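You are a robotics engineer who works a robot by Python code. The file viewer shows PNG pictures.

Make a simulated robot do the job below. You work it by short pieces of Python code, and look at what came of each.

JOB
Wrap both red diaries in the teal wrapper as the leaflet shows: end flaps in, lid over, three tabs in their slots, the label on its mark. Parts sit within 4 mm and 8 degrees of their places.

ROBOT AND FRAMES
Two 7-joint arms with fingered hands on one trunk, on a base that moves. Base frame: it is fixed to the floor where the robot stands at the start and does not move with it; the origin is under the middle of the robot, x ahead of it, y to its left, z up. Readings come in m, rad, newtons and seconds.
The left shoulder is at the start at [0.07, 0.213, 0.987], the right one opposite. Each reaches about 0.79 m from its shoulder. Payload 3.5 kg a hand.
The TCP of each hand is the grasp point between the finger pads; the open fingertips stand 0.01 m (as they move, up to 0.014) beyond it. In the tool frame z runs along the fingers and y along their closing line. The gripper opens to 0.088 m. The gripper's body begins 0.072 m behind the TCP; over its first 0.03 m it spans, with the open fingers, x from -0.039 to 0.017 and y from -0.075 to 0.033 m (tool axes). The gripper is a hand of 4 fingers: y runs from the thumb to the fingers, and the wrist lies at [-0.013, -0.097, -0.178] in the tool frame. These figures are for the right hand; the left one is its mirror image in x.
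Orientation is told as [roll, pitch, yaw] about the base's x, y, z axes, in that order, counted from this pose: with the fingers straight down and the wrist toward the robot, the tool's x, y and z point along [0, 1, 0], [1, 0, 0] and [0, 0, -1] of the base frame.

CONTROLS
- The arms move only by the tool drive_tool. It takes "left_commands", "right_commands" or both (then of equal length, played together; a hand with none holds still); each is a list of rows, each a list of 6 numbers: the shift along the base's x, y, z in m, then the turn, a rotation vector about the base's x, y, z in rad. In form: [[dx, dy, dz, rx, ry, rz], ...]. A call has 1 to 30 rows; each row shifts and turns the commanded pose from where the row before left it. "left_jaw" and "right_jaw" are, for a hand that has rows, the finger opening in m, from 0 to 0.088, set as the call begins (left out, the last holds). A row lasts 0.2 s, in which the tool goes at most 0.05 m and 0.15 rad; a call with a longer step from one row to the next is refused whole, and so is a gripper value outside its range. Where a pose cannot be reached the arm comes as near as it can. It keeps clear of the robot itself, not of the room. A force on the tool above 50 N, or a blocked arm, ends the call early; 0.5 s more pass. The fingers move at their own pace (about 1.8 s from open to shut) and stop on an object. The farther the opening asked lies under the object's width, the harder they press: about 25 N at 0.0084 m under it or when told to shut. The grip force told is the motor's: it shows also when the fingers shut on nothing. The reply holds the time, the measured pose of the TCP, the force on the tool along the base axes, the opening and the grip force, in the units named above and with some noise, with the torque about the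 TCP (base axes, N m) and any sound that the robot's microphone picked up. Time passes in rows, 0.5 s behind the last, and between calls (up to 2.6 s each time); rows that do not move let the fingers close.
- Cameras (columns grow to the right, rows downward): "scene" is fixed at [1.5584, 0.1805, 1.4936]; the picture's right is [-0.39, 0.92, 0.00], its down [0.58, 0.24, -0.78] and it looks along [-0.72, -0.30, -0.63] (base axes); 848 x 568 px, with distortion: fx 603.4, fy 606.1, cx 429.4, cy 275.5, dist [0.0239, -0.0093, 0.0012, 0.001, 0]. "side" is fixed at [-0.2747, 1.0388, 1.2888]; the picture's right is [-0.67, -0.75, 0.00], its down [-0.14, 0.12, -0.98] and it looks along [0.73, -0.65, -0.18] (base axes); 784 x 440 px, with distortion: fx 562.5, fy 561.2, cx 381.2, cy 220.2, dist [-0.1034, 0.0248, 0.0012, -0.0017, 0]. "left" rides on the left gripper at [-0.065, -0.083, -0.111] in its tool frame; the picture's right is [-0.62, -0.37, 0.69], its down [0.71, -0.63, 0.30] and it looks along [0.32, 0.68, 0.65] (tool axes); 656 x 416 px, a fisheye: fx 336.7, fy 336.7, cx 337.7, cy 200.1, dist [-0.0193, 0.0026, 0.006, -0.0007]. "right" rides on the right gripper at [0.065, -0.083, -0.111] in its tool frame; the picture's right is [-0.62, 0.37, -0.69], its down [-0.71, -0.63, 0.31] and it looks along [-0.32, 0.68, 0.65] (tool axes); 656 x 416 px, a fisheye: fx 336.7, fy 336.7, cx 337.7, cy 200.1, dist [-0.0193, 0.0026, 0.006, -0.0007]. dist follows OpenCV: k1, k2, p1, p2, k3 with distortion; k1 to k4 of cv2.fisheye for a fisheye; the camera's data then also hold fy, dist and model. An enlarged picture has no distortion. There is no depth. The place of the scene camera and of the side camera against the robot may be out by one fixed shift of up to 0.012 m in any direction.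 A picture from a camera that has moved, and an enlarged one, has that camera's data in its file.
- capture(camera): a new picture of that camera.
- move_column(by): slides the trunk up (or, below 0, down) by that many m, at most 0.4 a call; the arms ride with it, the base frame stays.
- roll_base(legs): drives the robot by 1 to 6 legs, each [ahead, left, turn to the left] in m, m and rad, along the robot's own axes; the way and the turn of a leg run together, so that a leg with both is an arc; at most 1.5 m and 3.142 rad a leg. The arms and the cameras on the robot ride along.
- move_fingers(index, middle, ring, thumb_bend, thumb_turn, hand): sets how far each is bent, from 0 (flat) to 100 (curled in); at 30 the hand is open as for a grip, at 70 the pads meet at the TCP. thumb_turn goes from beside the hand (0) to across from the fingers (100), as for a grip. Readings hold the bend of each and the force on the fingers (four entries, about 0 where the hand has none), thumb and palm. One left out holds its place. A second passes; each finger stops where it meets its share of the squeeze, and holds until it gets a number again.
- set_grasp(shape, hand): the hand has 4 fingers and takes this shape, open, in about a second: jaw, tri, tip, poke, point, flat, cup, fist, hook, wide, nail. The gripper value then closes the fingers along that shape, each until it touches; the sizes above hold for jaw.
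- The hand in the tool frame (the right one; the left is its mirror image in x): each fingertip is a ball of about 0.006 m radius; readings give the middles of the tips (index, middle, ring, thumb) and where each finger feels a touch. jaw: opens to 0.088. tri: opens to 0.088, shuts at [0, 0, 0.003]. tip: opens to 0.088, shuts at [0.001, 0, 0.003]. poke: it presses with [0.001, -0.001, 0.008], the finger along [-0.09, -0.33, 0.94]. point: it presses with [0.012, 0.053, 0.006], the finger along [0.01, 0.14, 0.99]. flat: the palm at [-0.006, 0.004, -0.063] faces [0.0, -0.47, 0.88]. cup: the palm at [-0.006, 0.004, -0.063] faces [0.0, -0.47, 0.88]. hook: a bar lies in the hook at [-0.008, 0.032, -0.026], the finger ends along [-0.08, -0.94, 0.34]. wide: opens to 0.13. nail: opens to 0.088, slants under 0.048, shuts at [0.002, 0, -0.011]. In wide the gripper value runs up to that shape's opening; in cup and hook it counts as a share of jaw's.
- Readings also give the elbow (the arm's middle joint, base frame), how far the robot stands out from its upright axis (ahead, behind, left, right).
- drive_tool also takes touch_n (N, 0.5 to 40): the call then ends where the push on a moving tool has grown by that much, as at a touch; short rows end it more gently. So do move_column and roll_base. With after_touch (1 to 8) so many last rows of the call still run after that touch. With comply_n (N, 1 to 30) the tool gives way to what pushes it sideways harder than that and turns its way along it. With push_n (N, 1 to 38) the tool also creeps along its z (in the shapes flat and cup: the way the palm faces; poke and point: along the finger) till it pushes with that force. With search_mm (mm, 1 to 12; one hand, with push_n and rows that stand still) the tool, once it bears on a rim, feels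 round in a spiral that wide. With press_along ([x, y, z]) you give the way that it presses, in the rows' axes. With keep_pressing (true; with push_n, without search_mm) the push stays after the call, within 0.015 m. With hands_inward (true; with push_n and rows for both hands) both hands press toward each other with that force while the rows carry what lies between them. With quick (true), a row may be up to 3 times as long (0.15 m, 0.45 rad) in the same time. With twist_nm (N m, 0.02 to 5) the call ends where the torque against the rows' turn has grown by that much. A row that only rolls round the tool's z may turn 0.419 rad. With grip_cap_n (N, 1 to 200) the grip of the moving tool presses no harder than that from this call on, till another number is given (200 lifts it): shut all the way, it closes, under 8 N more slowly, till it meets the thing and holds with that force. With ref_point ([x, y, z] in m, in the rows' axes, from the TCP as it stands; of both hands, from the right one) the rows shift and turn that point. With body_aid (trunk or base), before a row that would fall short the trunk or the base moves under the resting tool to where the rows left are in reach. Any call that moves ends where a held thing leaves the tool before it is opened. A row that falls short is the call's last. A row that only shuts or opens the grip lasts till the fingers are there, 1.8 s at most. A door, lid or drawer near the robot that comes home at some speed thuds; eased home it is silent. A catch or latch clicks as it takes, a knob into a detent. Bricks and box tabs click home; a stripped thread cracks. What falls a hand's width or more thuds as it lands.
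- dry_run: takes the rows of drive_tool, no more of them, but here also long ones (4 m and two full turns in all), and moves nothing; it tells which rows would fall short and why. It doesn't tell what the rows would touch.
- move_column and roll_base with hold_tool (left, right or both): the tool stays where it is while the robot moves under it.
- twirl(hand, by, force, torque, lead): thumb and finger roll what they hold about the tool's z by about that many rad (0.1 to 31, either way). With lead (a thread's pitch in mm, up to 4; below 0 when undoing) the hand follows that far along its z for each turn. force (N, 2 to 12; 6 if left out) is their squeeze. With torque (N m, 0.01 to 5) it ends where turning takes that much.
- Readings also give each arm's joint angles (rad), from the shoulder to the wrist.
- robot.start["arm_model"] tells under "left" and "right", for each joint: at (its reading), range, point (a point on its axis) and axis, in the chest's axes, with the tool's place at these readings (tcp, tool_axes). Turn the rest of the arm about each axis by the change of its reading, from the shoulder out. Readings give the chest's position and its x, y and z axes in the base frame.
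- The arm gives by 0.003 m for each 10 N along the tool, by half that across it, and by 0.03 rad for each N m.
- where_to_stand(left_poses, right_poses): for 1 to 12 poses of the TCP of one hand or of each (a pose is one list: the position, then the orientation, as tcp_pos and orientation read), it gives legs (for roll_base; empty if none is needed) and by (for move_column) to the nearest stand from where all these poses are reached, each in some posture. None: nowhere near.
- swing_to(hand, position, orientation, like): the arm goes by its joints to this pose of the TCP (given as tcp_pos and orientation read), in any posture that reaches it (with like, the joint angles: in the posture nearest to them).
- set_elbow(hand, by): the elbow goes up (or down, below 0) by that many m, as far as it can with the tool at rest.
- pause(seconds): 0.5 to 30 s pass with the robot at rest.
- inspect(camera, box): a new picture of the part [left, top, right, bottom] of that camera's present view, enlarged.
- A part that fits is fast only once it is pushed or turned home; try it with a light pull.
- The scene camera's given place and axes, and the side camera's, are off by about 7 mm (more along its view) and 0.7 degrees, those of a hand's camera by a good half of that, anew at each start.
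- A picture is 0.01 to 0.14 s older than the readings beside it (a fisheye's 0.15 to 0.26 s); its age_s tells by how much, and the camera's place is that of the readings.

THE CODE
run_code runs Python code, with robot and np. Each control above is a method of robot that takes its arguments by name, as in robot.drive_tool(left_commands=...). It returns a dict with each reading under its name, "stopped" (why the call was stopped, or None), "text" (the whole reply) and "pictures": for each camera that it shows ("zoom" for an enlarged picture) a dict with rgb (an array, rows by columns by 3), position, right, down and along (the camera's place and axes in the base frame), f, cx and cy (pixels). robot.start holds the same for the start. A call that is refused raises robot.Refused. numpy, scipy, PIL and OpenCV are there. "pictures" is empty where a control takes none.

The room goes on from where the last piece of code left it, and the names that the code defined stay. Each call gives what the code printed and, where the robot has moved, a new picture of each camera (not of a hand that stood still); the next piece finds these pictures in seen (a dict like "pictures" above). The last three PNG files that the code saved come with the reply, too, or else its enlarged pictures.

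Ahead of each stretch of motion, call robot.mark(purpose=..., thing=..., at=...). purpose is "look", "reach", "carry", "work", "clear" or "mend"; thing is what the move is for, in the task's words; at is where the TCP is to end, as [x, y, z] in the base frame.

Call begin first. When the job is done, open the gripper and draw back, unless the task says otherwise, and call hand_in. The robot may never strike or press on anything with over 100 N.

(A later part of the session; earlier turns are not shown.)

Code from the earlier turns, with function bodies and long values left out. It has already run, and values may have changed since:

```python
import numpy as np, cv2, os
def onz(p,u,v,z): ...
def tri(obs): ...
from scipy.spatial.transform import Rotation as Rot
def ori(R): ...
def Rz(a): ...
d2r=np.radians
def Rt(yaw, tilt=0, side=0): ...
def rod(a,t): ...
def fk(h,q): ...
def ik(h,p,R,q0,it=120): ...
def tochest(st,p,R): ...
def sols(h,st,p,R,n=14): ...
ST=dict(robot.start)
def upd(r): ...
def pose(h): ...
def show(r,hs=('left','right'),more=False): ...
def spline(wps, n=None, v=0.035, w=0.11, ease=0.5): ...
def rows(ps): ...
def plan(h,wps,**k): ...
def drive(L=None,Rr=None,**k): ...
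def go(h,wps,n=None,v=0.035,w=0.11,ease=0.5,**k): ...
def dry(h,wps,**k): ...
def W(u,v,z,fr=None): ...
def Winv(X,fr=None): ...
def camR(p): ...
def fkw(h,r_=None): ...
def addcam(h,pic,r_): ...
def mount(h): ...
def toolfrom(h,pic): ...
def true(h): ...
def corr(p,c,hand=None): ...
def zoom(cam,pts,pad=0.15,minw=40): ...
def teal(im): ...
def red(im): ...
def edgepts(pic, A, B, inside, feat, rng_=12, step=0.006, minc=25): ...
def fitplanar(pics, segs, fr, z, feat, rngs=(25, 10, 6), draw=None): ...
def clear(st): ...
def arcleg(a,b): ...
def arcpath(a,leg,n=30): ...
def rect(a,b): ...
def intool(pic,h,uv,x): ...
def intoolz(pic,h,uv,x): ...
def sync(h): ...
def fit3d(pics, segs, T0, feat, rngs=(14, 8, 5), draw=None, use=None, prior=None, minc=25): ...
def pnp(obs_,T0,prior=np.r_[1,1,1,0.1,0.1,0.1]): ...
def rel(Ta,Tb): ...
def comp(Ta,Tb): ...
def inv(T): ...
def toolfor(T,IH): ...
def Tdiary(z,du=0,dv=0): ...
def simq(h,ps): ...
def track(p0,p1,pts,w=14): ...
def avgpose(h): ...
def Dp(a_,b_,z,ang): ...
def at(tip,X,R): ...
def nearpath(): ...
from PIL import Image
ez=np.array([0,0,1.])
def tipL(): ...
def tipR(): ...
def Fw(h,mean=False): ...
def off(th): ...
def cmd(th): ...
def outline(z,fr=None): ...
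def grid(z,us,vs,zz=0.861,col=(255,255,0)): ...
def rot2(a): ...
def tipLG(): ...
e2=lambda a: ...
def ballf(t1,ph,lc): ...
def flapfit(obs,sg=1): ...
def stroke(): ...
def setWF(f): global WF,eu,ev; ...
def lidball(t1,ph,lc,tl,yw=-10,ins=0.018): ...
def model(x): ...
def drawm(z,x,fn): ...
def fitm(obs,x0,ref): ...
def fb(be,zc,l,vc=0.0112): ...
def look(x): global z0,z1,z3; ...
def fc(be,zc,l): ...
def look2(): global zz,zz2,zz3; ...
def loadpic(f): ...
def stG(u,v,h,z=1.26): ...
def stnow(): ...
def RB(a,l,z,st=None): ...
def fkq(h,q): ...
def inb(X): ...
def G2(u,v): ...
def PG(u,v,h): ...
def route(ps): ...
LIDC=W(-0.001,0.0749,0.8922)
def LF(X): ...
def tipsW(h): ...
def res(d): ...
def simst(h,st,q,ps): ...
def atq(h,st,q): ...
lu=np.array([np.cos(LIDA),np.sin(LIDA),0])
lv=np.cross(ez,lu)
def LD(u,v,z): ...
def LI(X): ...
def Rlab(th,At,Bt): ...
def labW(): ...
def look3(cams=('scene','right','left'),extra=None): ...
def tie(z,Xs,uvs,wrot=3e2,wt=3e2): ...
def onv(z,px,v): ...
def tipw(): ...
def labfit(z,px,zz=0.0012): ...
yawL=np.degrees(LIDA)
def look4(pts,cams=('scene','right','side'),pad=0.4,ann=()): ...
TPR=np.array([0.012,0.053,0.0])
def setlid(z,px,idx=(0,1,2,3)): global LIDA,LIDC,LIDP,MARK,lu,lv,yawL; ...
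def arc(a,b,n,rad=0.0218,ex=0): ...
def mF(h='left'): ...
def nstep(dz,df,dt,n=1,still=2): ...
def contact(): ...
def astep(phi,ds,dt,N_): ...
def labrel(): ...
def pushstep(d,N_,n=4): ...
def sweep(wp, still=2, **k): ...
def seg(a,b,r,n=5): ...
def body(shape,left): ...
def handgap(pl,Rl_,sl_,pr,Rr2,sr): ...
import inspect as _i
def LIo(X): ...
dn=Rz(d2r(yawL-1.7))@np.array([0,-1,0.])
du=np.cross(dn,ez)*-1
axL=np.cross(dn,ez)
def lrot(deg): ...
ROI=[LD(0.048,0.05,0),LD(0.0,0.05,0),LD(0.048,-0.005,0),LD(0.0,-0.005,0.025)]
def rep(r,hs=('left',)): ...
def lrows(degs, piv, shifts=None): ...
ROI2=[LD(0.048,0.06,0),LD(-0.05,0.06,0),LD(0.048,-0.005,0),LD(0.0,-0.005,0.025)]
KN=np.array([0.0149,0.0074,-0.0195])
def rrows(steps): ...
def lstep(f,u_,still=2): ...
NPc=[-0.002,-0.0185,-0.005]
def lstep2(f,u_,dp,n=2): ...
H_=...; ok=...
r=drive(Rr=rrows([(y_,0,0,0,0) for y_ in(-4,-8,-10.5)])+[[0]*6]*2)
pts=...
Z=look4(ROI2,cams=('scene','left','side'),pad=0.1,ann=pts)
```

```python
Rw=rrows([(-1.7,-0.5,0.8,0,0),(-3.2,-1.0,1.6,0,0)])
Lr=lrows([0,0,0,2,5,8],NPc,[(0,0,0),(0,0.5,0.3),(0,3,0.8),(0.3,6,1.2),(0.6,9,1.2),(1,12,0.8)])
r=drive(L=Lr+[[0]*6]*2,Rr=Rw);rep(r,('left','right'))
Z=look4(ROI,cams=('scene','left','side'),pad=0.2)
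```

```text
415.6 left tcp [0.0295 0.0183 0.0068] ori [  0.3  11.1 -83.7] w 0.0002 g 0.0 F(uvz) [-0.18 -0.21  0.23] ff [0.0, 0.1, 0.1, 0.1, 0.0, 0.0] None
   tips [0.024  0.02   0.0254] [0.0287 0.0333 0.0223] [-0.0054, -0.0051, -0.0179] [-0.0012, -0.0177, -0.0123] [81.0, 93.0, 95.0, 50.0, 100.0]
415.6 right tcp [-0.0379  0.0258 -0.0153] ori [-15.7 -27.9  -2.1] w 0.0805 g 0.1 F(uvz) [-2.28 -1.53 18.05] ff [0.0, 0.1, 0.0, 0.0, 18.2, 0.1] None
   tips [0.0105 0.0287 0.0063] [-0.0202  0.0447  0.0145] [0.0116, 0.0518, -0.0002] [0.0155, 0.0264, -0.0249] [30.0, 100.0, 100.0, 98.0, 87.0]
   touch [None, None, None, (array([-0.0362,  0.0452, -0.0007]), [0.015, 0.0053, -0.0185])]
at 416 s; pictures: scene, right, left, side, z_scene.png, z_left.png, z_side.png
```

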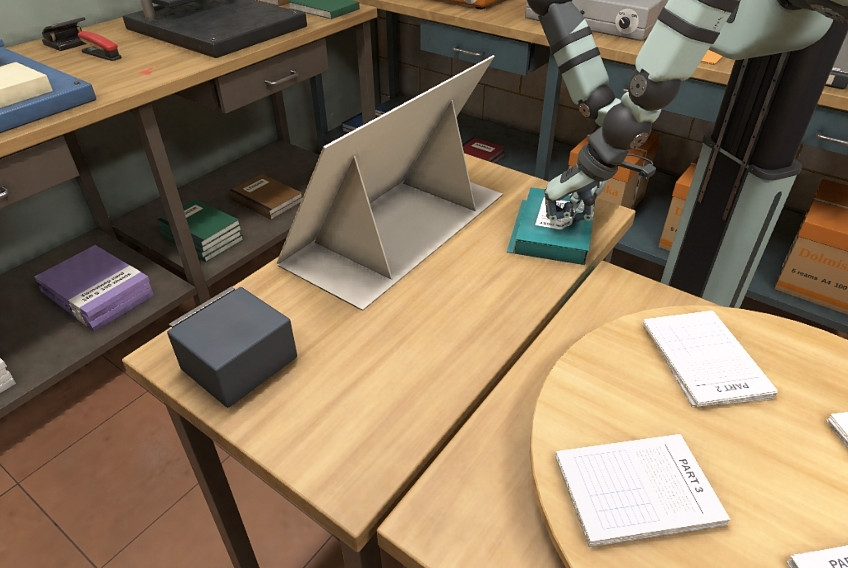

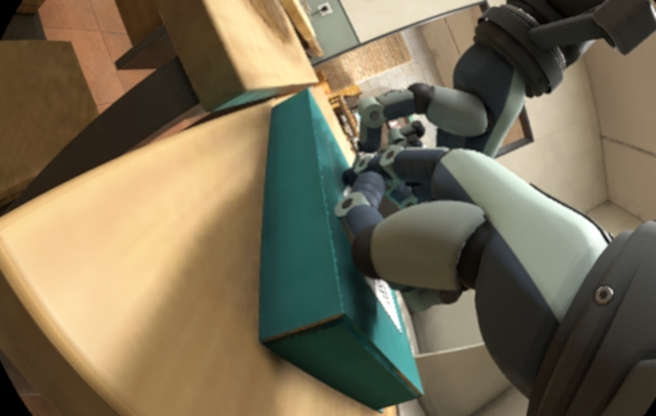

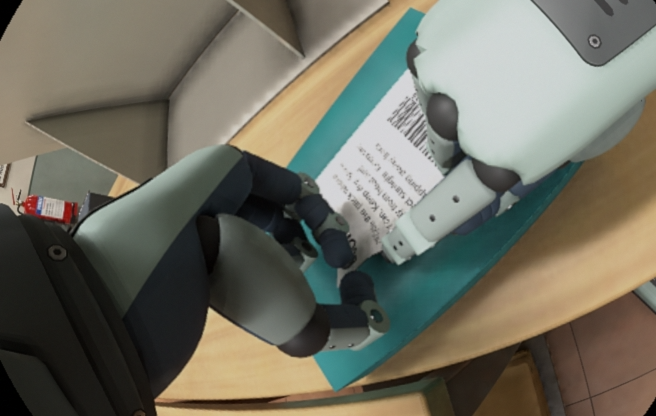

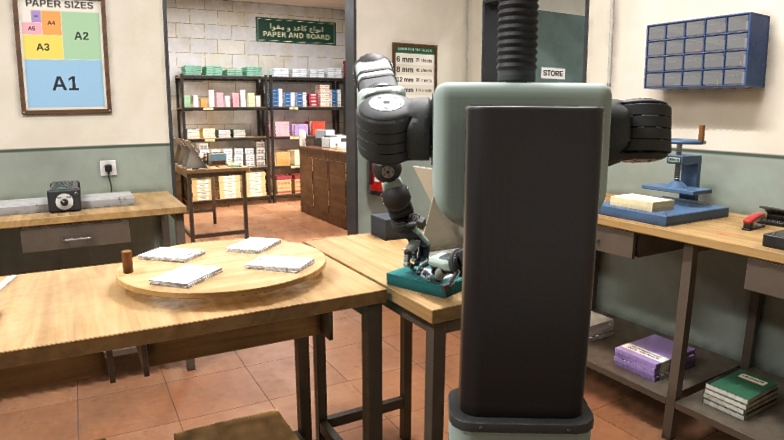

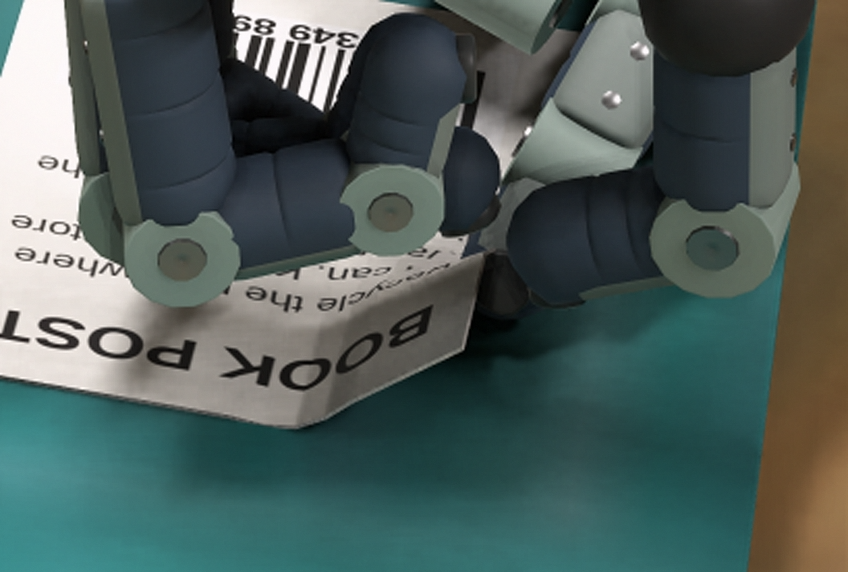

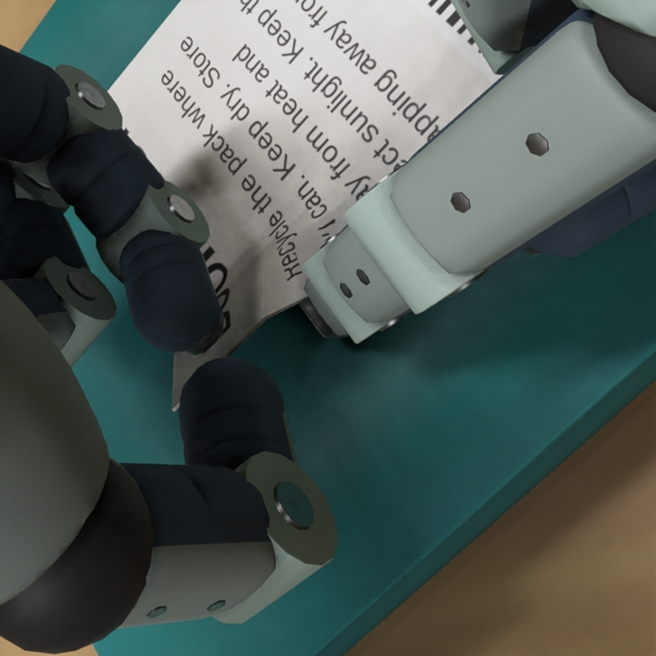

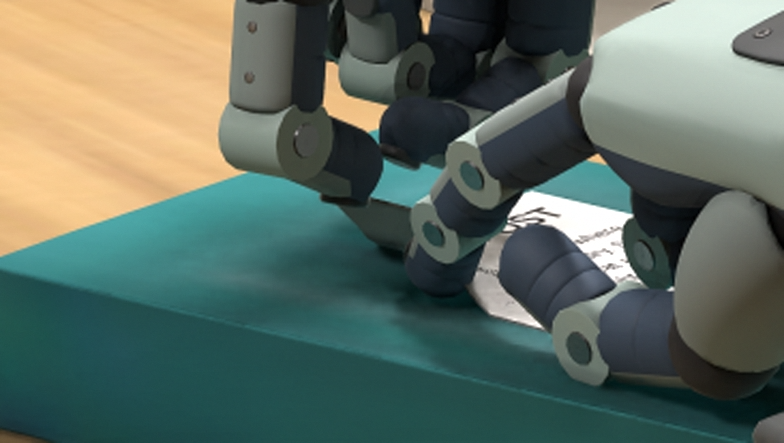

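```python
pl,Rl0=avgpose('left')
RLv=Rt(yawL-91.7,1)
wp=[(LD(0.030,0.0195,0.0062),Rt(yawL-91.7,-7)),(LD(0.0303,0.019,0.002),Rt(yawL-91.7,-2)),(LD(0.0305,0.0175,-0.0025),RLv),(LD(0.0305,0.0135,-0.0028),RLv),(LD(0.0305,0.0105,-0.0015),RLv)]
ps=spline([(pl,Rl0)]+wp,v=0.004,w=0.06,ease=0)
print(len(ps),[handgap(p_,R_,'nail',*pose('right'),'point')[0] for p_,R_ in ps])
robot.mark(purpose='mend',thing='label',at=ps[-1][0].tolist())
r=drive(L=rows(ps),left_jaw=0.0266,grip_cap_n=15);rep(r,('left','right'))
Z=look4(ROI,cams=('scene','left','side'),pad=0.2)
```

```text
7 [np.float64(0.009), np.float64(0.009), np.float64(0.008), np.float64(0.006), np.float64(0.005), np.float64(0.004), np.float64(0.004)]
417.0 left tcp [ 0.0304  0.0111 -0.0021] ori [ -0.1  -1.1 -84. ] w 0.0262 g 0.0 F(uvz) [0.47 0.44 0.2 ] ff [0.0, 0.0, 0.0, 0.1, 0.0, 0.0] None
   tips [ 0.0281 -0.0079  0.009 ] [0.03   0.0317 0.0085] [-0.0017, 0.0193, -0.0108] [-0.0011, -0.0203, -0.011] [70.0, 93.0, 95.0, 50.0, 100.0]
417.0 right tcp [-0.0377  0.0259 -0.0152] ori [-15.7 -27.9  -2.1] w 0.0805 g 0.1 F(uvz) [-3.04 -0.79 18.9 ] ff [0.0, 0.0, 0.0, 0.1, 18.1, 0.1] None
   tips [0.0107 0.0287 0.0064] [-0.02    0.0448  0.0146] [0.0116, 0.0518, -0.0002] [0.0155, 0.0264, -0.0249] [30.0, 100.0, 100.0, 98.0, 87.0]
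   touch [None, None, None, (array([-0.0363,  0.0456, -0.001 ]), [0.0153, 0.0048, -0.0183])]
at 417 s; pictures: scene, left, side, z_scene.png, z_left.png, z_side.png
```

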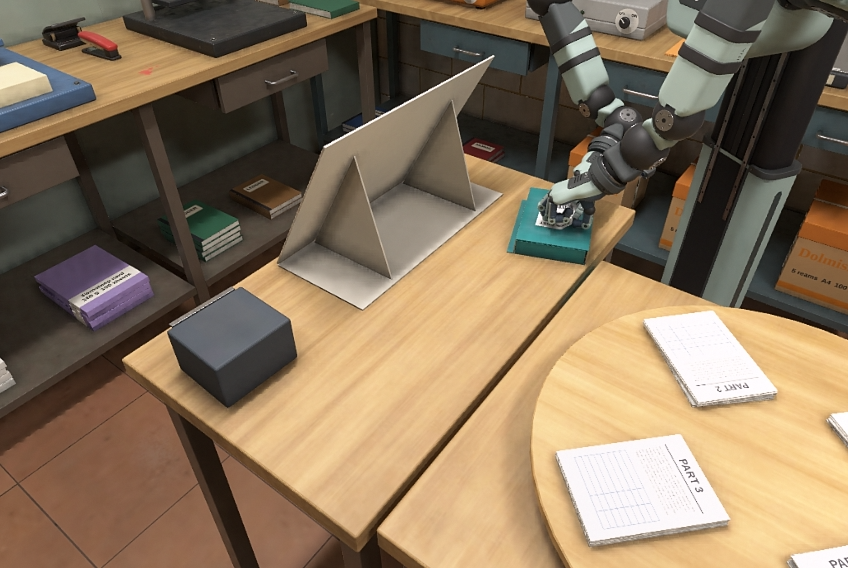

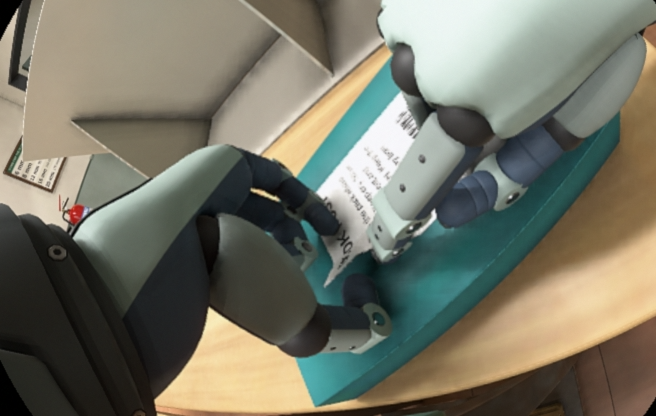

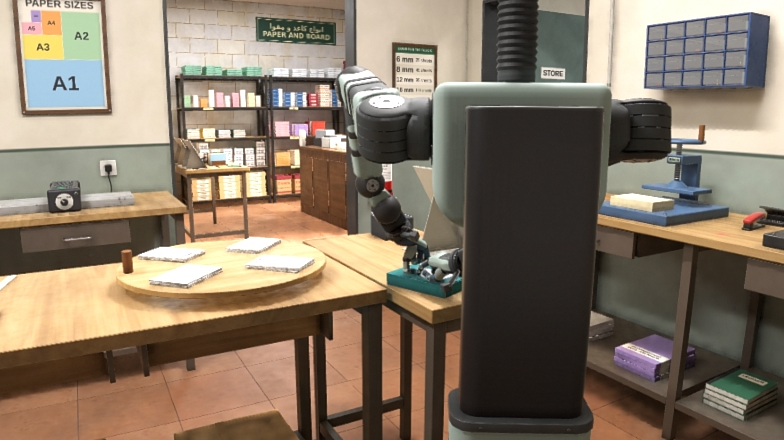

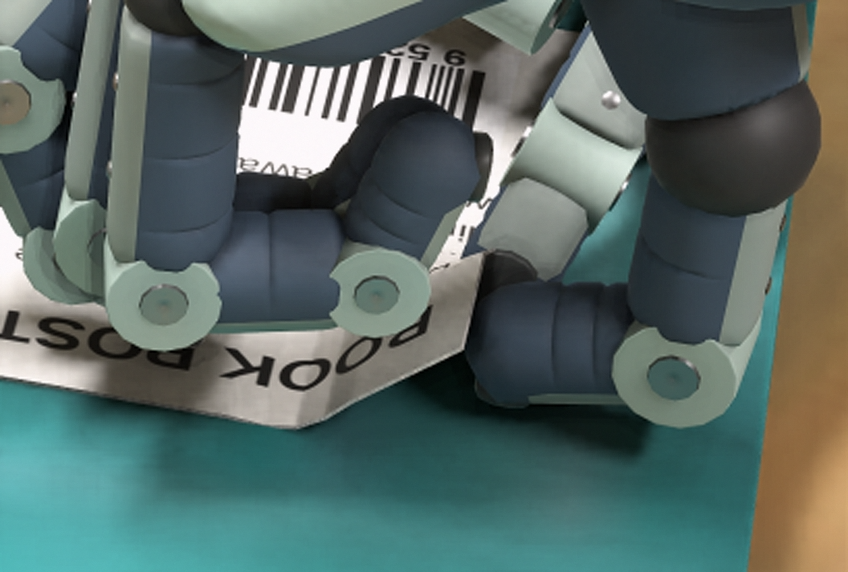

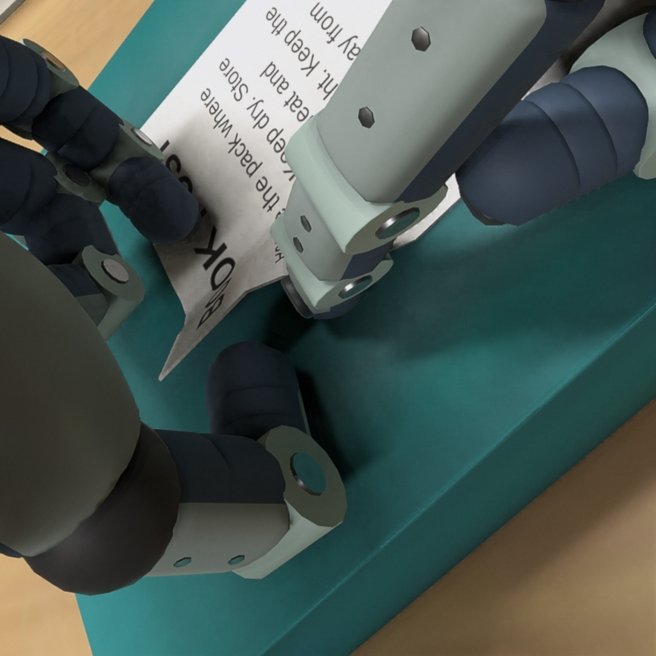

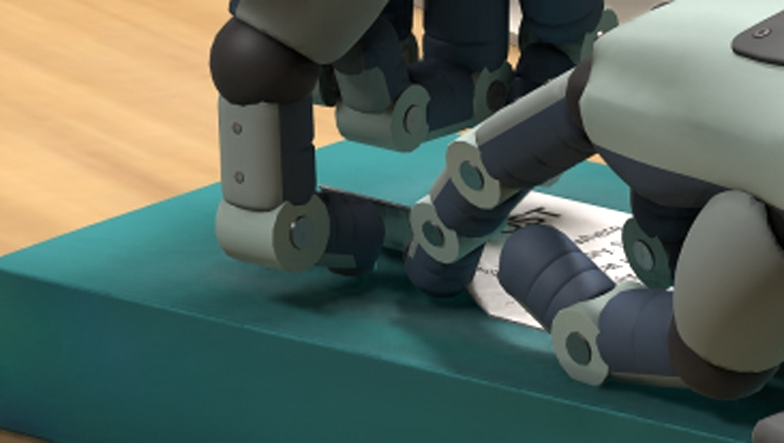

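```python
r=drive(L=lrows([0,0,0,0],NPc,[(0,-0.8,0),(0,-1.4,1.0),(0,-1.6,2.2),(0,-1.6,3.0)])+[[0]*6]*3,left_jaw=0.0,grip_cap_n=15);rep(r,('left','right'))
Z=look4(ROI,cams=('scene','left','side'),pad=0.2)
```

```text
420.0 left tcp [0.0303 0.0081 0.0006] ori [ -0.1  -0.9 -83.9] w 0.0 g 14.7 F(uvz) [-1.02 -3.3  -2.69] ff [12.1, 0.0, 0.0, 0.0, 9.7, 0.0] None
   tips [0.0265 0.0054 0.0108] [0.0281 0.0141 0.0128] [-0.0038, 0.003, -0.0102] [-0.0024, -0.0057, -0.0123] [76.0, 100.0, 100.0, 53.0, 100.0]
   touch [(array([0.0292, 0.0093, 0.0066]), [-0.0012, -0.001, -0.0061]), None, None, (array([0.0305, 0.0094, 0.0093]), [0.0001, -0.0011, -0.0088])]
420.0 right tcp [-0.0373  0.0265 -0.0153] ori [-15.7 -27.8  -2.1] w 0.0805 g 0.1 F(uvz) [-1.86  0.23 17.79] ff [0.1, 0.0, 0.0, 0.0, 17.7, 0.0] None
   tips [0.0112 0.0294 0.0062] [-0.0198  0.0448  0.0163] [0.0116, 0.0518, -0.0002] [0.0144, 0.0272, -0.0263] [30.0, 100.0, 100.0, 98.0, 87.0]
   touch [None, None, None, (array([-0.036 ,  0.0463, -0.0007]), [0.0152, 0.0049, -0.0187])]
at 420 s; pictures: scene, left, side, z_scene.png, z_left.png, z_side.png
```

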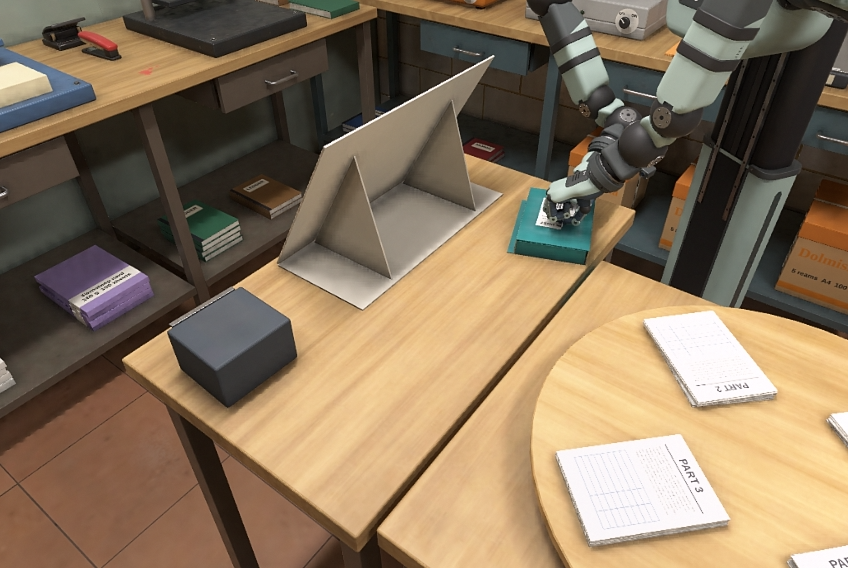

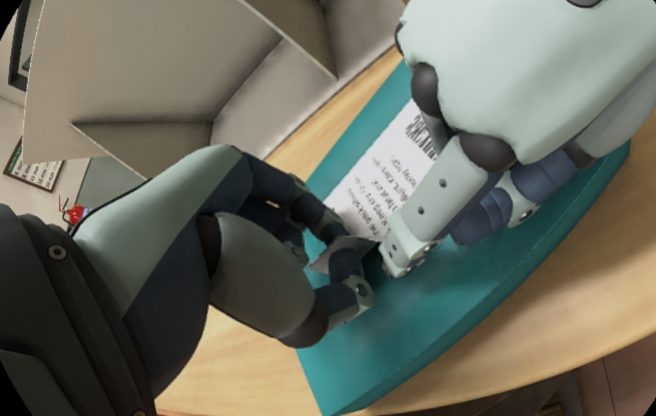

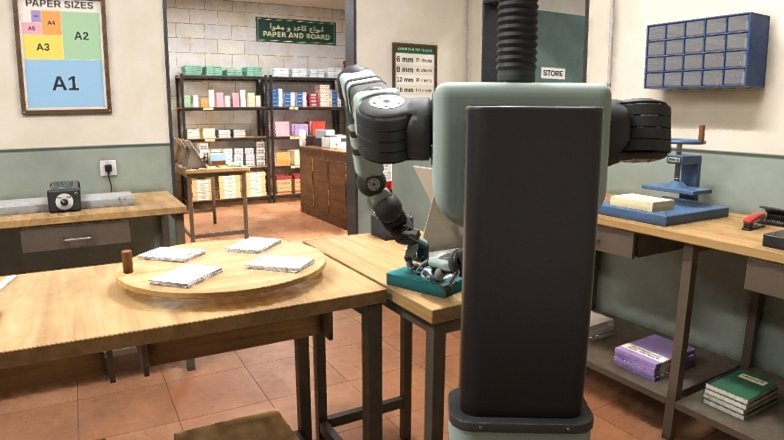

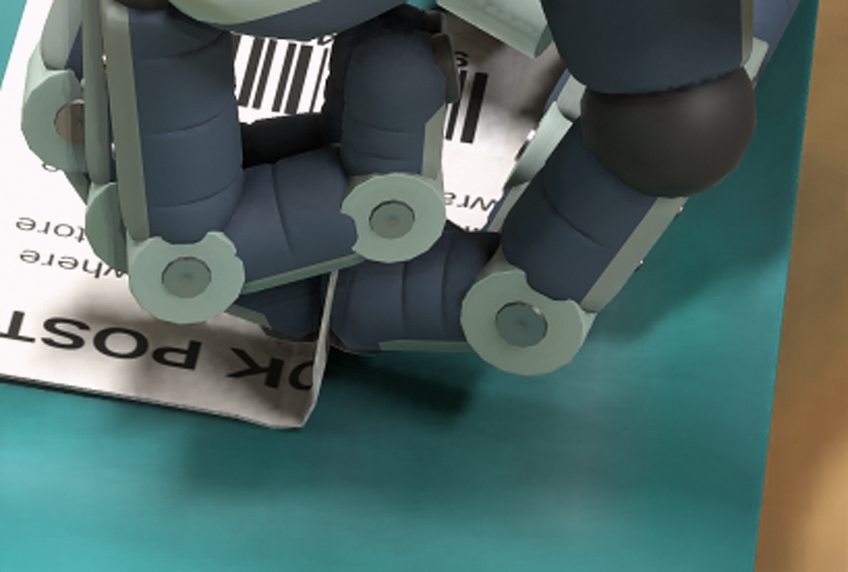

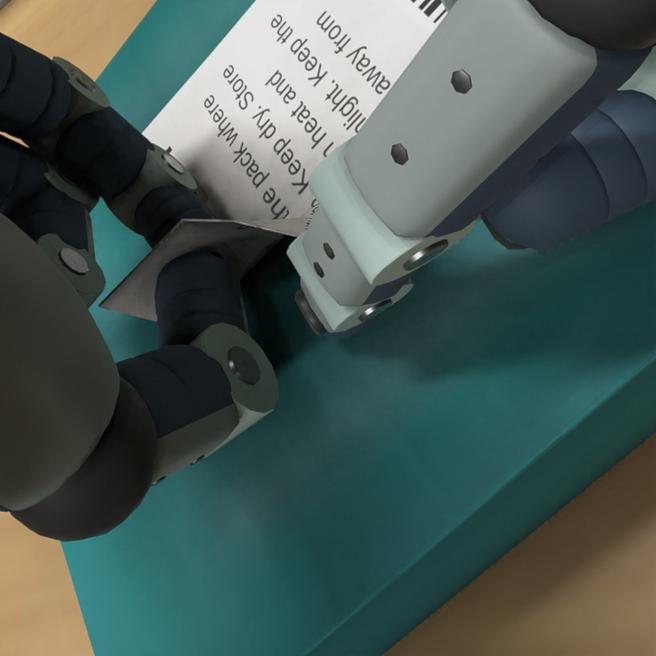

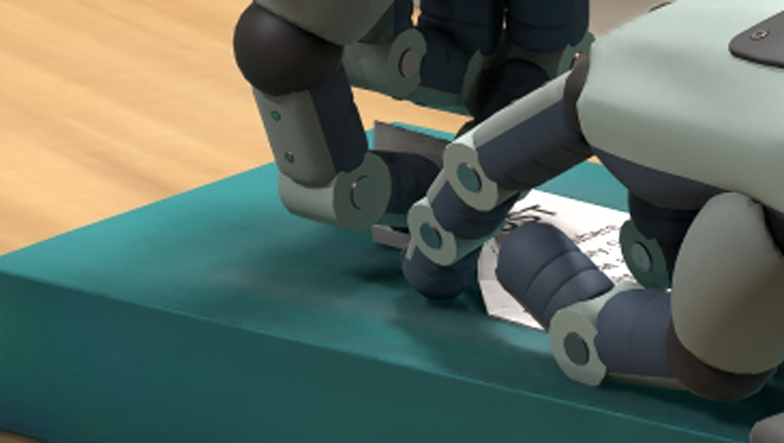

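```python
pr,Rr0=avgpose('right');pl,Rl0=avgpose('left')
RRh=Rt(yawL+10,15,10)
up1=pr+0.011*ez-0.001*lu;up2=pr+0.022*ez-0.006*lu
wp=[(up1,Rr0),(up2,Rr0),at(TPR,LD(-0.016,0.0,0.024),Rt(yawL+2,20,-2)),at(TPR,LD(-0.021,-0.037,0.018),RRh),at(TPR,LD(-0.021,-0.0425,0.014),RRh)]
psR=spline([(pr,Rr0)]+wp,v=0.014,w=0.09,ease=0.3)
B=body('point',False)
print(len(psR),[(float(handgap(pl,Rl0,'nail',p_,R_,'point')[0]),round(float(((p_+B[:,:3]@R_.T)[:,2]-B[:,3]).min()-0.8922),3)) for p_,R_ in psR])
for du_,dz_ in((0,0.01),(-0.01,0.025),(-0.02,0.045),(-0.03,0.06),(0.007,0.0)):print(handgap(pl+du_*lu+dz_*ez,Rl0,'nail',*at(TPR,LD(-0.021,-0.0425,0.004),RRh),'point'))
print(simq('right',psR)[-1][:2]);print(robot.dry_run(right_commands=rows(psR))['text'])
```

```text
14 [(0.005, -0.008), (0.005, 0.0), (0.009, 0.01), (0.011, 0.014), (0.016, 0.015), (0.023, 0.016), (0.03, 0.016), (0.034, 0.017), (0.033, 0.017), (0.032, 0.016), (0.032, 0.015), (0.033, 0.014), (0.036, 0.012), (0.039, 0.008)]
(np.float64(0.046), [-0.003, 0.028, -0.02], [0.012, 0.053, 0.0], np.float64(0.057), [-0.007, 0.028, -0.046], [0.012, 0.048, -0.014])
(np.float64(0.047), [-0.003, 0.028, -0.02], [0.012, 0.051, -0.007], np.float64(0.057), [-0.007, 0.028, -0.046], [0.011, 0.044, -0.028])
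(np.float64(0.05), [-0.003, 0.028, -0.02], [0.011, 0.044, -0.028], np.float64(0.065), [-0.007, 0.028, -0.046], [0.011, 0.044, -0.028])
(np.float64(0.054), [-0.002, 0.018, -0.01], [0.011, 0.044, -0.028], np.float64(0.073), [-0.007, 0.028, -0.046], [0.005, 0.018, -0.062])
(np.float64(0.048), [-0.003, 0.028, -0.02], [0.012, 0.053, 0.0], np.float64(0.056), [-0.007, 0.028, -0.046], [0.012, 0.053, 0.0])
(array([ 1.62139093,  0.26338809,  0.62056604,  1.55134153, -0.28943027,
       -0.04155132, -1.30896124]), np.float64(3.2412334723001447e-06))
every row is in reach
right fingertips at the last pose, as now bent (base frame): [[0.633, -0.002, 0.897], [0.578, -0.05, 0.925], [0.58, -0.064, 0.927], [0.604, -0.014, 0.916]]
at 420 s; pictures: scene, side
```

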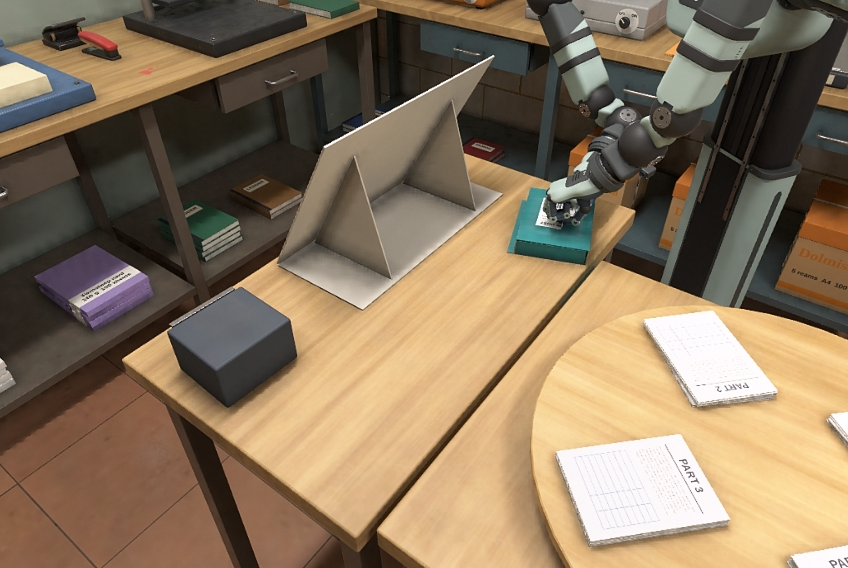

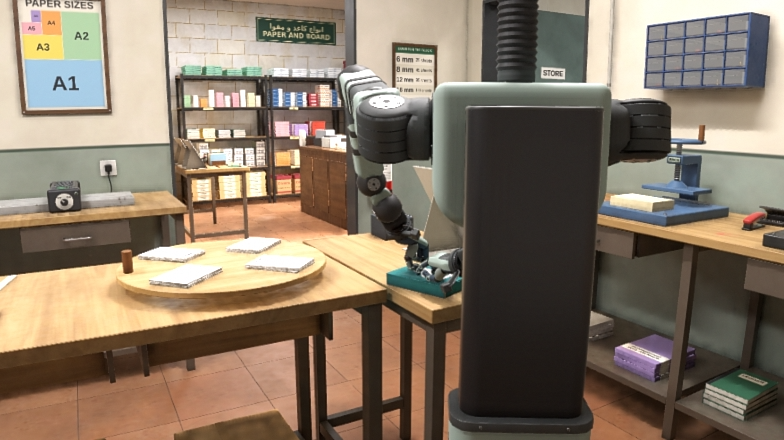

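```python
wp=[(pr+0.006*ez-0.001*lu,Rr0),(pr+0.015*ez-0.007*lu,Rr0),at(TPR,LD(-0.012,0.0,0.023),Rt(yawL+2,20,-2)),at(TPR,LD(-0.010,-0.037,0.015),RRh),at(TPR,LD(-0.010,-0.043,0.008),RRh)]
psR=spline([(pr,Rr0)]+wp,v=0.016,w=0.10,ease=0.3)
Rw=[[0,0,0.002,0,0,0],[0,0,0.007,0,0,0]]+rows(psR)
Lr=lrows([0,0],NPc,[(0.3,-1.2,-0.8),(0.6,-2.0,-1.4)])
robot.mark(purpose='mend',thing='teal wrapper',at=psR[-1][0].tolist())
r=drive(L=Lr,Rr=Rw);rep(r,('left','right'))
r=drive(Rr=[[0,0,-0.002,0,0,0]]*2+[[0]*6]*4,push_n=20,press_along=[0,0,-1]);rep(r,('left','right'))
ROI3=[LD(-.09,-.07,0),LD(-.09,.065,0),LD(.09,.065,-0.01),LD(.09,-.07,-0.01),LD(0,0,0.04)]
Z=look4(ROI3,cams=('scene','right','side'),pad=0.05)
```

```text
423.4 left tcp [ 0.0322  0.0067 -0.0008] ori [ -0.2  -0.9 -83.9] w 0.0 g 14.8 F(uvz) [0.77 1.2  0.4 ] ff [11.9, 0.0, 0.0, 0.1, 12.5, 0.1] None
   tips [0.0279 0.0054 0.0085] [0.0299 0.0142 0.0117] [-0.0043, 0.0016, -0.0093] [-0.0026, -0.0072, -0.0126] [76.0, 100.0, 100.0, 52.0, 100.0]
   touch [(array([0.0302, 0.0078, 0.0064]), [-0.0021, -0.0009, -0.0072]), None, None, (array([0.0325, 0.0088, 0.0068]), [0.0002, -0.002, -0.0076])]
423.4 right tcp [-0.0586 -0.0648 -0.0071] ori [  9.2 -15.   18.7] w 0.0805 g 0.1 F(uvz) [-0.18 -0.58  0.7 ] ff [0.1, 0.0, 0.0, 0.0, 0.1, 0.0] None
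   tips [-0.0121 -0.0444  0.0082] [-0.0426 -0.0502  0.0247] [0.0116, 0.0518, -0.0002] [0.0154, 0.026, -0.0238] [30.0, 100.0, 100.0, 99.0, 87.0]
425.1 left tcp [0.0315 0.0071 0.0005] ori [  0.2  -1.  -83.9] w 0.0 g 14.7 F(uvz) [ 3.82 -0.08 -0.51] ff [11.2, 0.0, 0.1, 0.0, 11.2, 0.1] None
   tips [0.0271 0.0058 0.0098] [0.0291 0.0146 0.013 ] [-0.0043, 0.0016, -0.0093] [-0.0026, -0.0072, -0.0126] [76.0, 100.0, 100.0, 53.0, 100.0]
   touch [(array([0.0292, 0.0088, 0.0076]), [-0.0023, -0.0015, -0.0071]), None, None, (array([0.0318, 0.0093, 0.0083]), [0.0003, -0.0021, -0.0078])]
425.1 right tcp [-0.0582 -0.0652 -0.0195] ori [  9.6 -17.5  18.7] w 0.0 g 0.1 F(uvz) [-7.39 -2.18 14.76] ff [17.8, 0.1, 0.1, 0.0, 0.6, 0.0] None
   tips [-0.0074 -0.043   0.0022] [-0.0434 -0.0507  0.0124] [0.0129, 0.0581, -0.0024] [0.0155, 0.0261, -0.023] [23.0, 100.0, 100.0, 100.0, 87.0]
   touch [(array([-0.008 , -0.0428,  0.0004]), [0.0129, 0.057, -0.0008]), None, None, (array([-0.0604, -0.0568,  0.0005]), [0.0118, 0.0055, -0.0176])]
at 425 s; pictures: scene, right, side, z_scene.png, z_right.png, z_side.png
```

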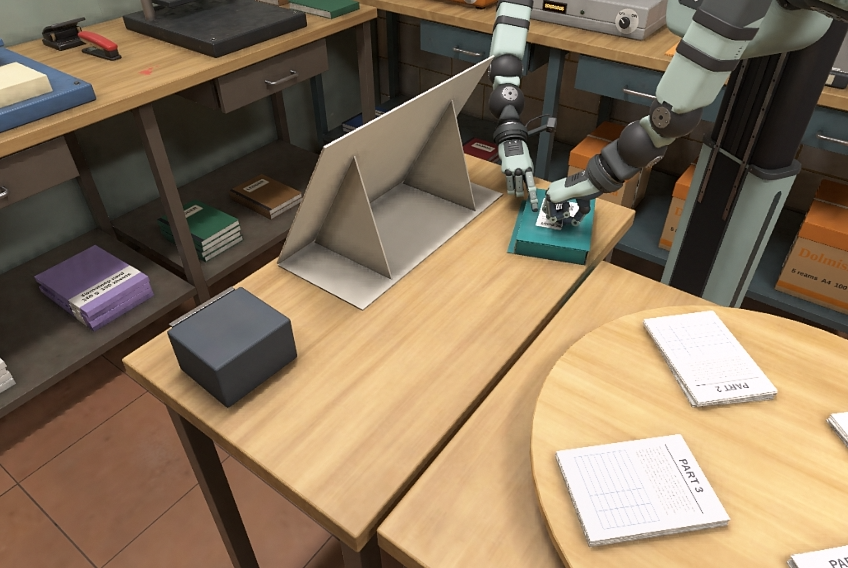

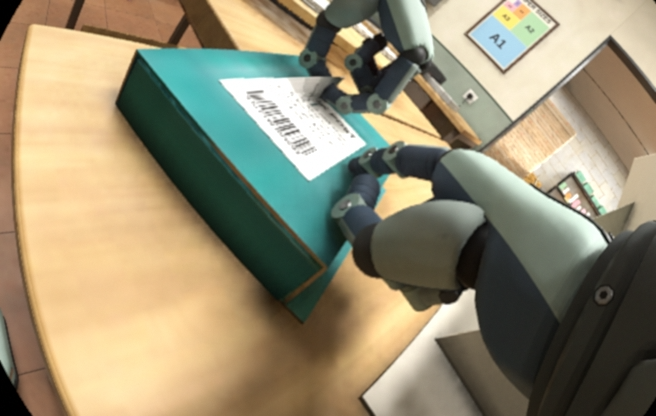

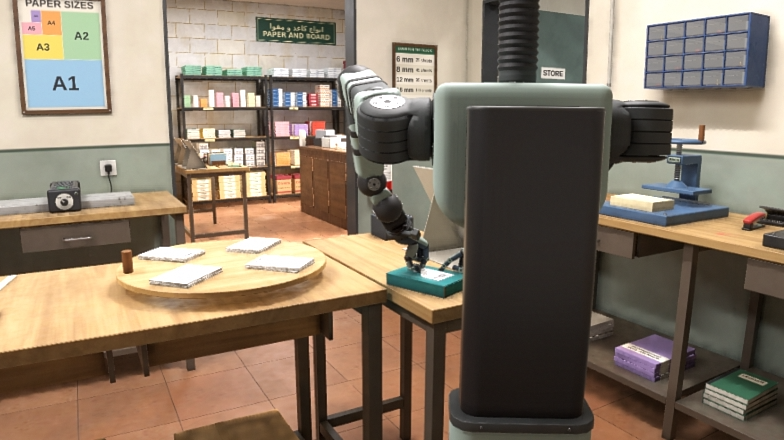

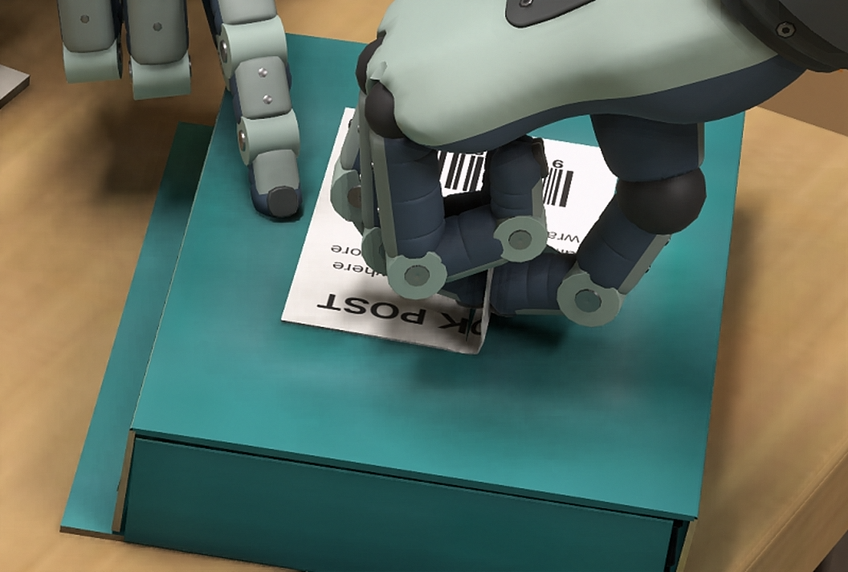

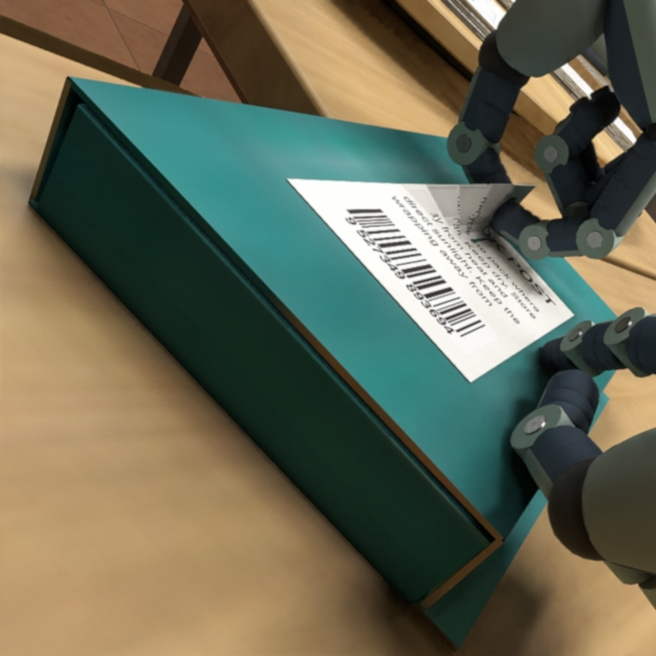

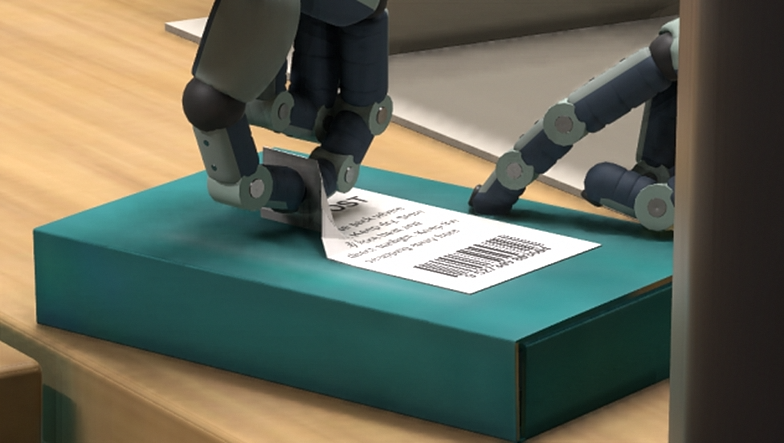

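```python
def rball(steps):
    R0=pose('right')[1];ps=[(np.zeros(3),R0)];T=np.array([0.0129,0.057,-0.0008]);f=R0@(T-KN);f[2]=0;f/=np.linalg.norm(f);a=np.cross(f,ez)
    for t_,a_,b_,c_ in steps:
        R=Rot.from_rotvec(a*d2r(t_)).as_matrix()@R0;ps.append((1e-3*(a_*lu+b_*lv+c_*ez)-(R-R0)@T,R))
    return rows(ps)
r=drive(Rr=rball([(-2.5,-2,-0.5,-0.5),(-5,-4,-1,-1)])+[[0]*6]*3,push_n=20,press_along=[0,0,-1]);rep(r,('left','right'))
z=zoom('scene',ROI3,0.05);Image.fromarray(z['rgb']).save('a.png')
QT=np.array([-0.001,-0.0015,-0.0075])
def Qnow():
    p,R=avgpose('left');return LI(p+R@QT)
print('Q',Qnow())
def lq(steps):
    # cumulative (du,dv,dz mm, roll deg: far end up, pitch deg) about the pinch point
    R0=pose('left')[1];ps=[(np.zeros(3),R0)]
    for a_,b_,c_,ro,pi_ in steps:
        R=Rot.from_rotvec(dn*d2r(ro)).as_matrix()@Rot.from_rotvec(-axL*d2r(pi_)).as_matrix()@R0
        ps.append((1e-3*(a_*du-b_*dn+c_*ez)-(R-R0)@QT,R))
    return rows(ps)
print(LI(LIDC+Rot.from_rotvec(dn*0.1).as_matrix()@lu))
```

```text
426.6 left tcp [0.0315 0.0073 0.0006] ori [ -0.1  -1.1 -83.9] w 0.0 g 15.5 F(uvz) [ 2.95 -1.39 -0.34] ff [11.9, 0.0, 0.0, 0.0, 10.7, 0.0] None
   tips [0.0272 0.006  0.01  ] [0.0291 0.0148 0.0131] [-0.0043, 0.0016, -0.0093] [-0.0026, -0.0072, -0.0126] [76.0, 100.0, 100.0, 53.0, 100.0]
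   touch [(array([0.0304, 0.0092, 0.0082]), [-0.0012, -0.0017, -0.0076]), None, None, (array([0.0313, 0.01  , 0.0082]), [-0.0003, -0.0026, -0.0076])]
426.6 right tcp [-0.0592 -0.0651 -0.0135] ori [  9.5 -13.1  18.8] w 0.0 g 0.1 F(uvz) [-4.51  0.84 21.9 ] ff [22.5, 0.1, 0.1, 0.0, 0.0, 0.0] None
   tips [-0.0088 -0.0431  0.0024] [-0.0425 -0.0508  0.0174] [0.0123, 0.0559, -0.0012] [0.0149, 0.0257, -0.0236] [26.0, 100.0, 100.0, 97.0, 87.0]
   touch [(array([-0.0069, -0.044 ,  0.0005]), [0.0107, 0.0571, 0.0008]), None, None, None]
Q [0.03054978 0.00896938 0.00811682]
[9.95008562e-01 1.48142420e-04 9.97894760e-02]
at 427 s; pictures: scene, right, side, a.png
```

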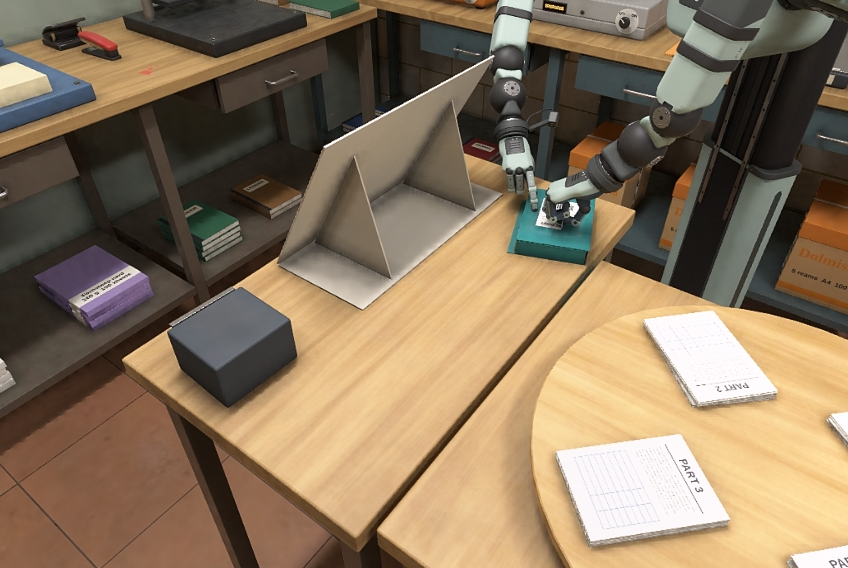

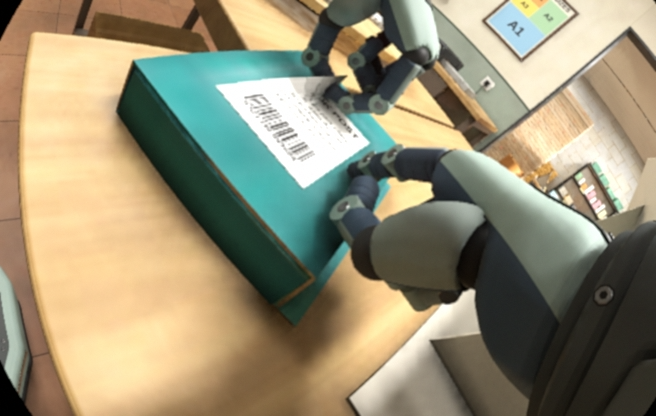

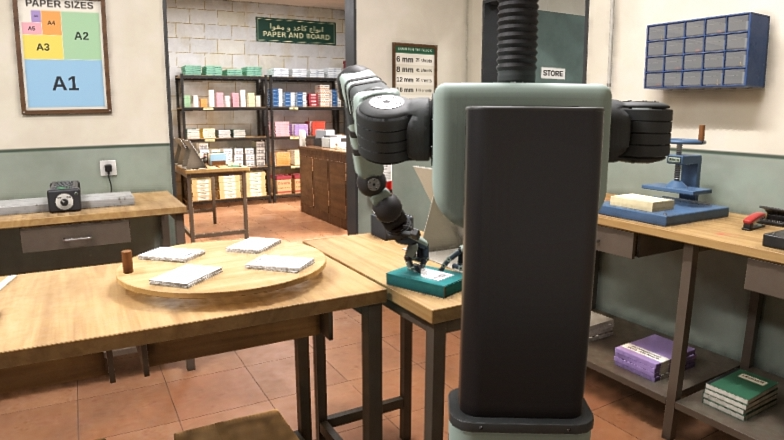

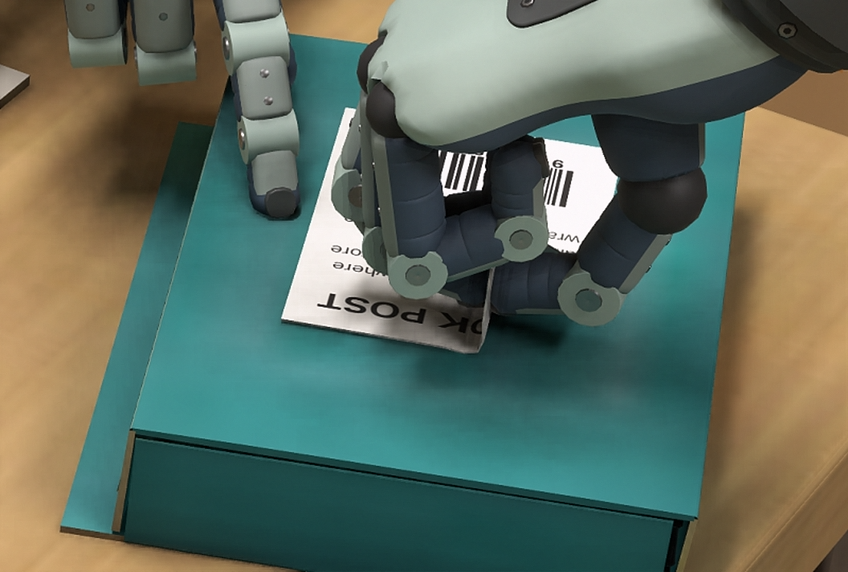

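```python
setlid(z,[(697,518),(131,428.5)],idx=(2,3))
print(LI(onz(z,281,320,0.8932)).round(4),LI(onz(z,346,108,0.8932)).round(4))
robot.mark(purpose='mend',thing='label',at=LD(0.026,0.007,0.014).tolist())
r=drive(L=lq([(0.3,0,2.7,4,0),(-0.3,0,5.5,9.5,0),(-1.2,0,8.2,15,0)])+[[0]*6]*2);rep(r);print('Q',Qnow())
F=np.array(r['left_mean force'])
if np.linalg.norm(F)<11 and ST['left_finger forces'][0]>3:
    r=drive(L=lq([(-1.3,0,1.7,5,0),(-2.7,0,3.2,10,0),(-4.0,0,4.6,15,0)])+[[0]*6]*2);rep(r,('left','right'));print('Q',Qnow())
Z=look4(ROI3,cams=('scene','right','side'),pad=0.05)
```

```text
lid moved [0.0011 0.0004] -0.66 res 0.0001
[ 0.0386 -0.035   0.001 ] [-0.0556 -0.0326  0.001 ]
428.0 left tcp [0.0291 0.0067 0.0083] ori [ 14.7  -1.1 -84.1] w 0.0 g 14.9 F(uvz) [-0.44 -2.41 -5.22] ff [11.5, 0.1, 0.0, 0.0, 8.9, 0.1] None
   tips [0.0226 0.0054 0.0163] [0.024  0.0132 0.0175] [-0.0043, 0.0016, -0.0093] [-0.0027, -0.0062, -0.0103] [76.0, 100.0, 100.0, 54.0, 100.0]
   touch [(array([0.0265, 0.0084, 0.0148]), [-0.0009, -0.0015, -0.0069]), None, None, (array([0.025 , 0.0084, 0.016 ]), [-0.0021, -0.0015, -0.0085])]
Q [0.02627569 0.00837349 0.0153161 ]
429.4 left tcp [0.0278 0.0074 0.0131] ori [ 29.9  -1.1 -84.5] w 0.0 g 14.6 F(uvz) [-0.89 -2.52 -5.92] ff [12.2, 0.0, 0.0, 0.0, 8.7, 0.1] None
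   tips [0.0194 0.0061 0.019 ] [0.0189 0.0154 0.0214] [-0.0043, 0.0016, -0.0093] [-0.0036, -0.0076, -0.0119] [76.0, 100.0, 100.0, 54.0, 100.0]
   touch [(array([0.0239, 0.0099, 0.018 ]), [-0.0009, -0.0023, -0.0063]), None, None, (array([0.0207, 0.0095, 0.0188]), [-0.0033, -0.0018, -0.0086])]
429.4 right tcp [-0.0565 -0.0649 -0.0112] ori [  9.3 -13.5  18.9] w 0.0 g 0.1 F(uvz) [ 1.88  2.65 23.9 ] ff [23.8, 0.0, 0.1, 0.1, 0.0, 0.0] None
   tips [-0.0085 -0.0428  0.0029] [-0.0401 -0.0504  0.0198] [0.0121, 0.0534, 0.0003] [0.0149, 0.0257, -0.0236] [29.0, 100.0, 100.0, 97.0, 87.0]
   touch [(array([-0.006 , -0.0438, -0.0002]), [0.0101, 0.0548, 0.0035]), None, None, None]
Q [0.02322081 0.00911753 0.01901773]
at 429 s; pictures: scene, left, side, z_scene.png, z_right.png, z_side.png
```

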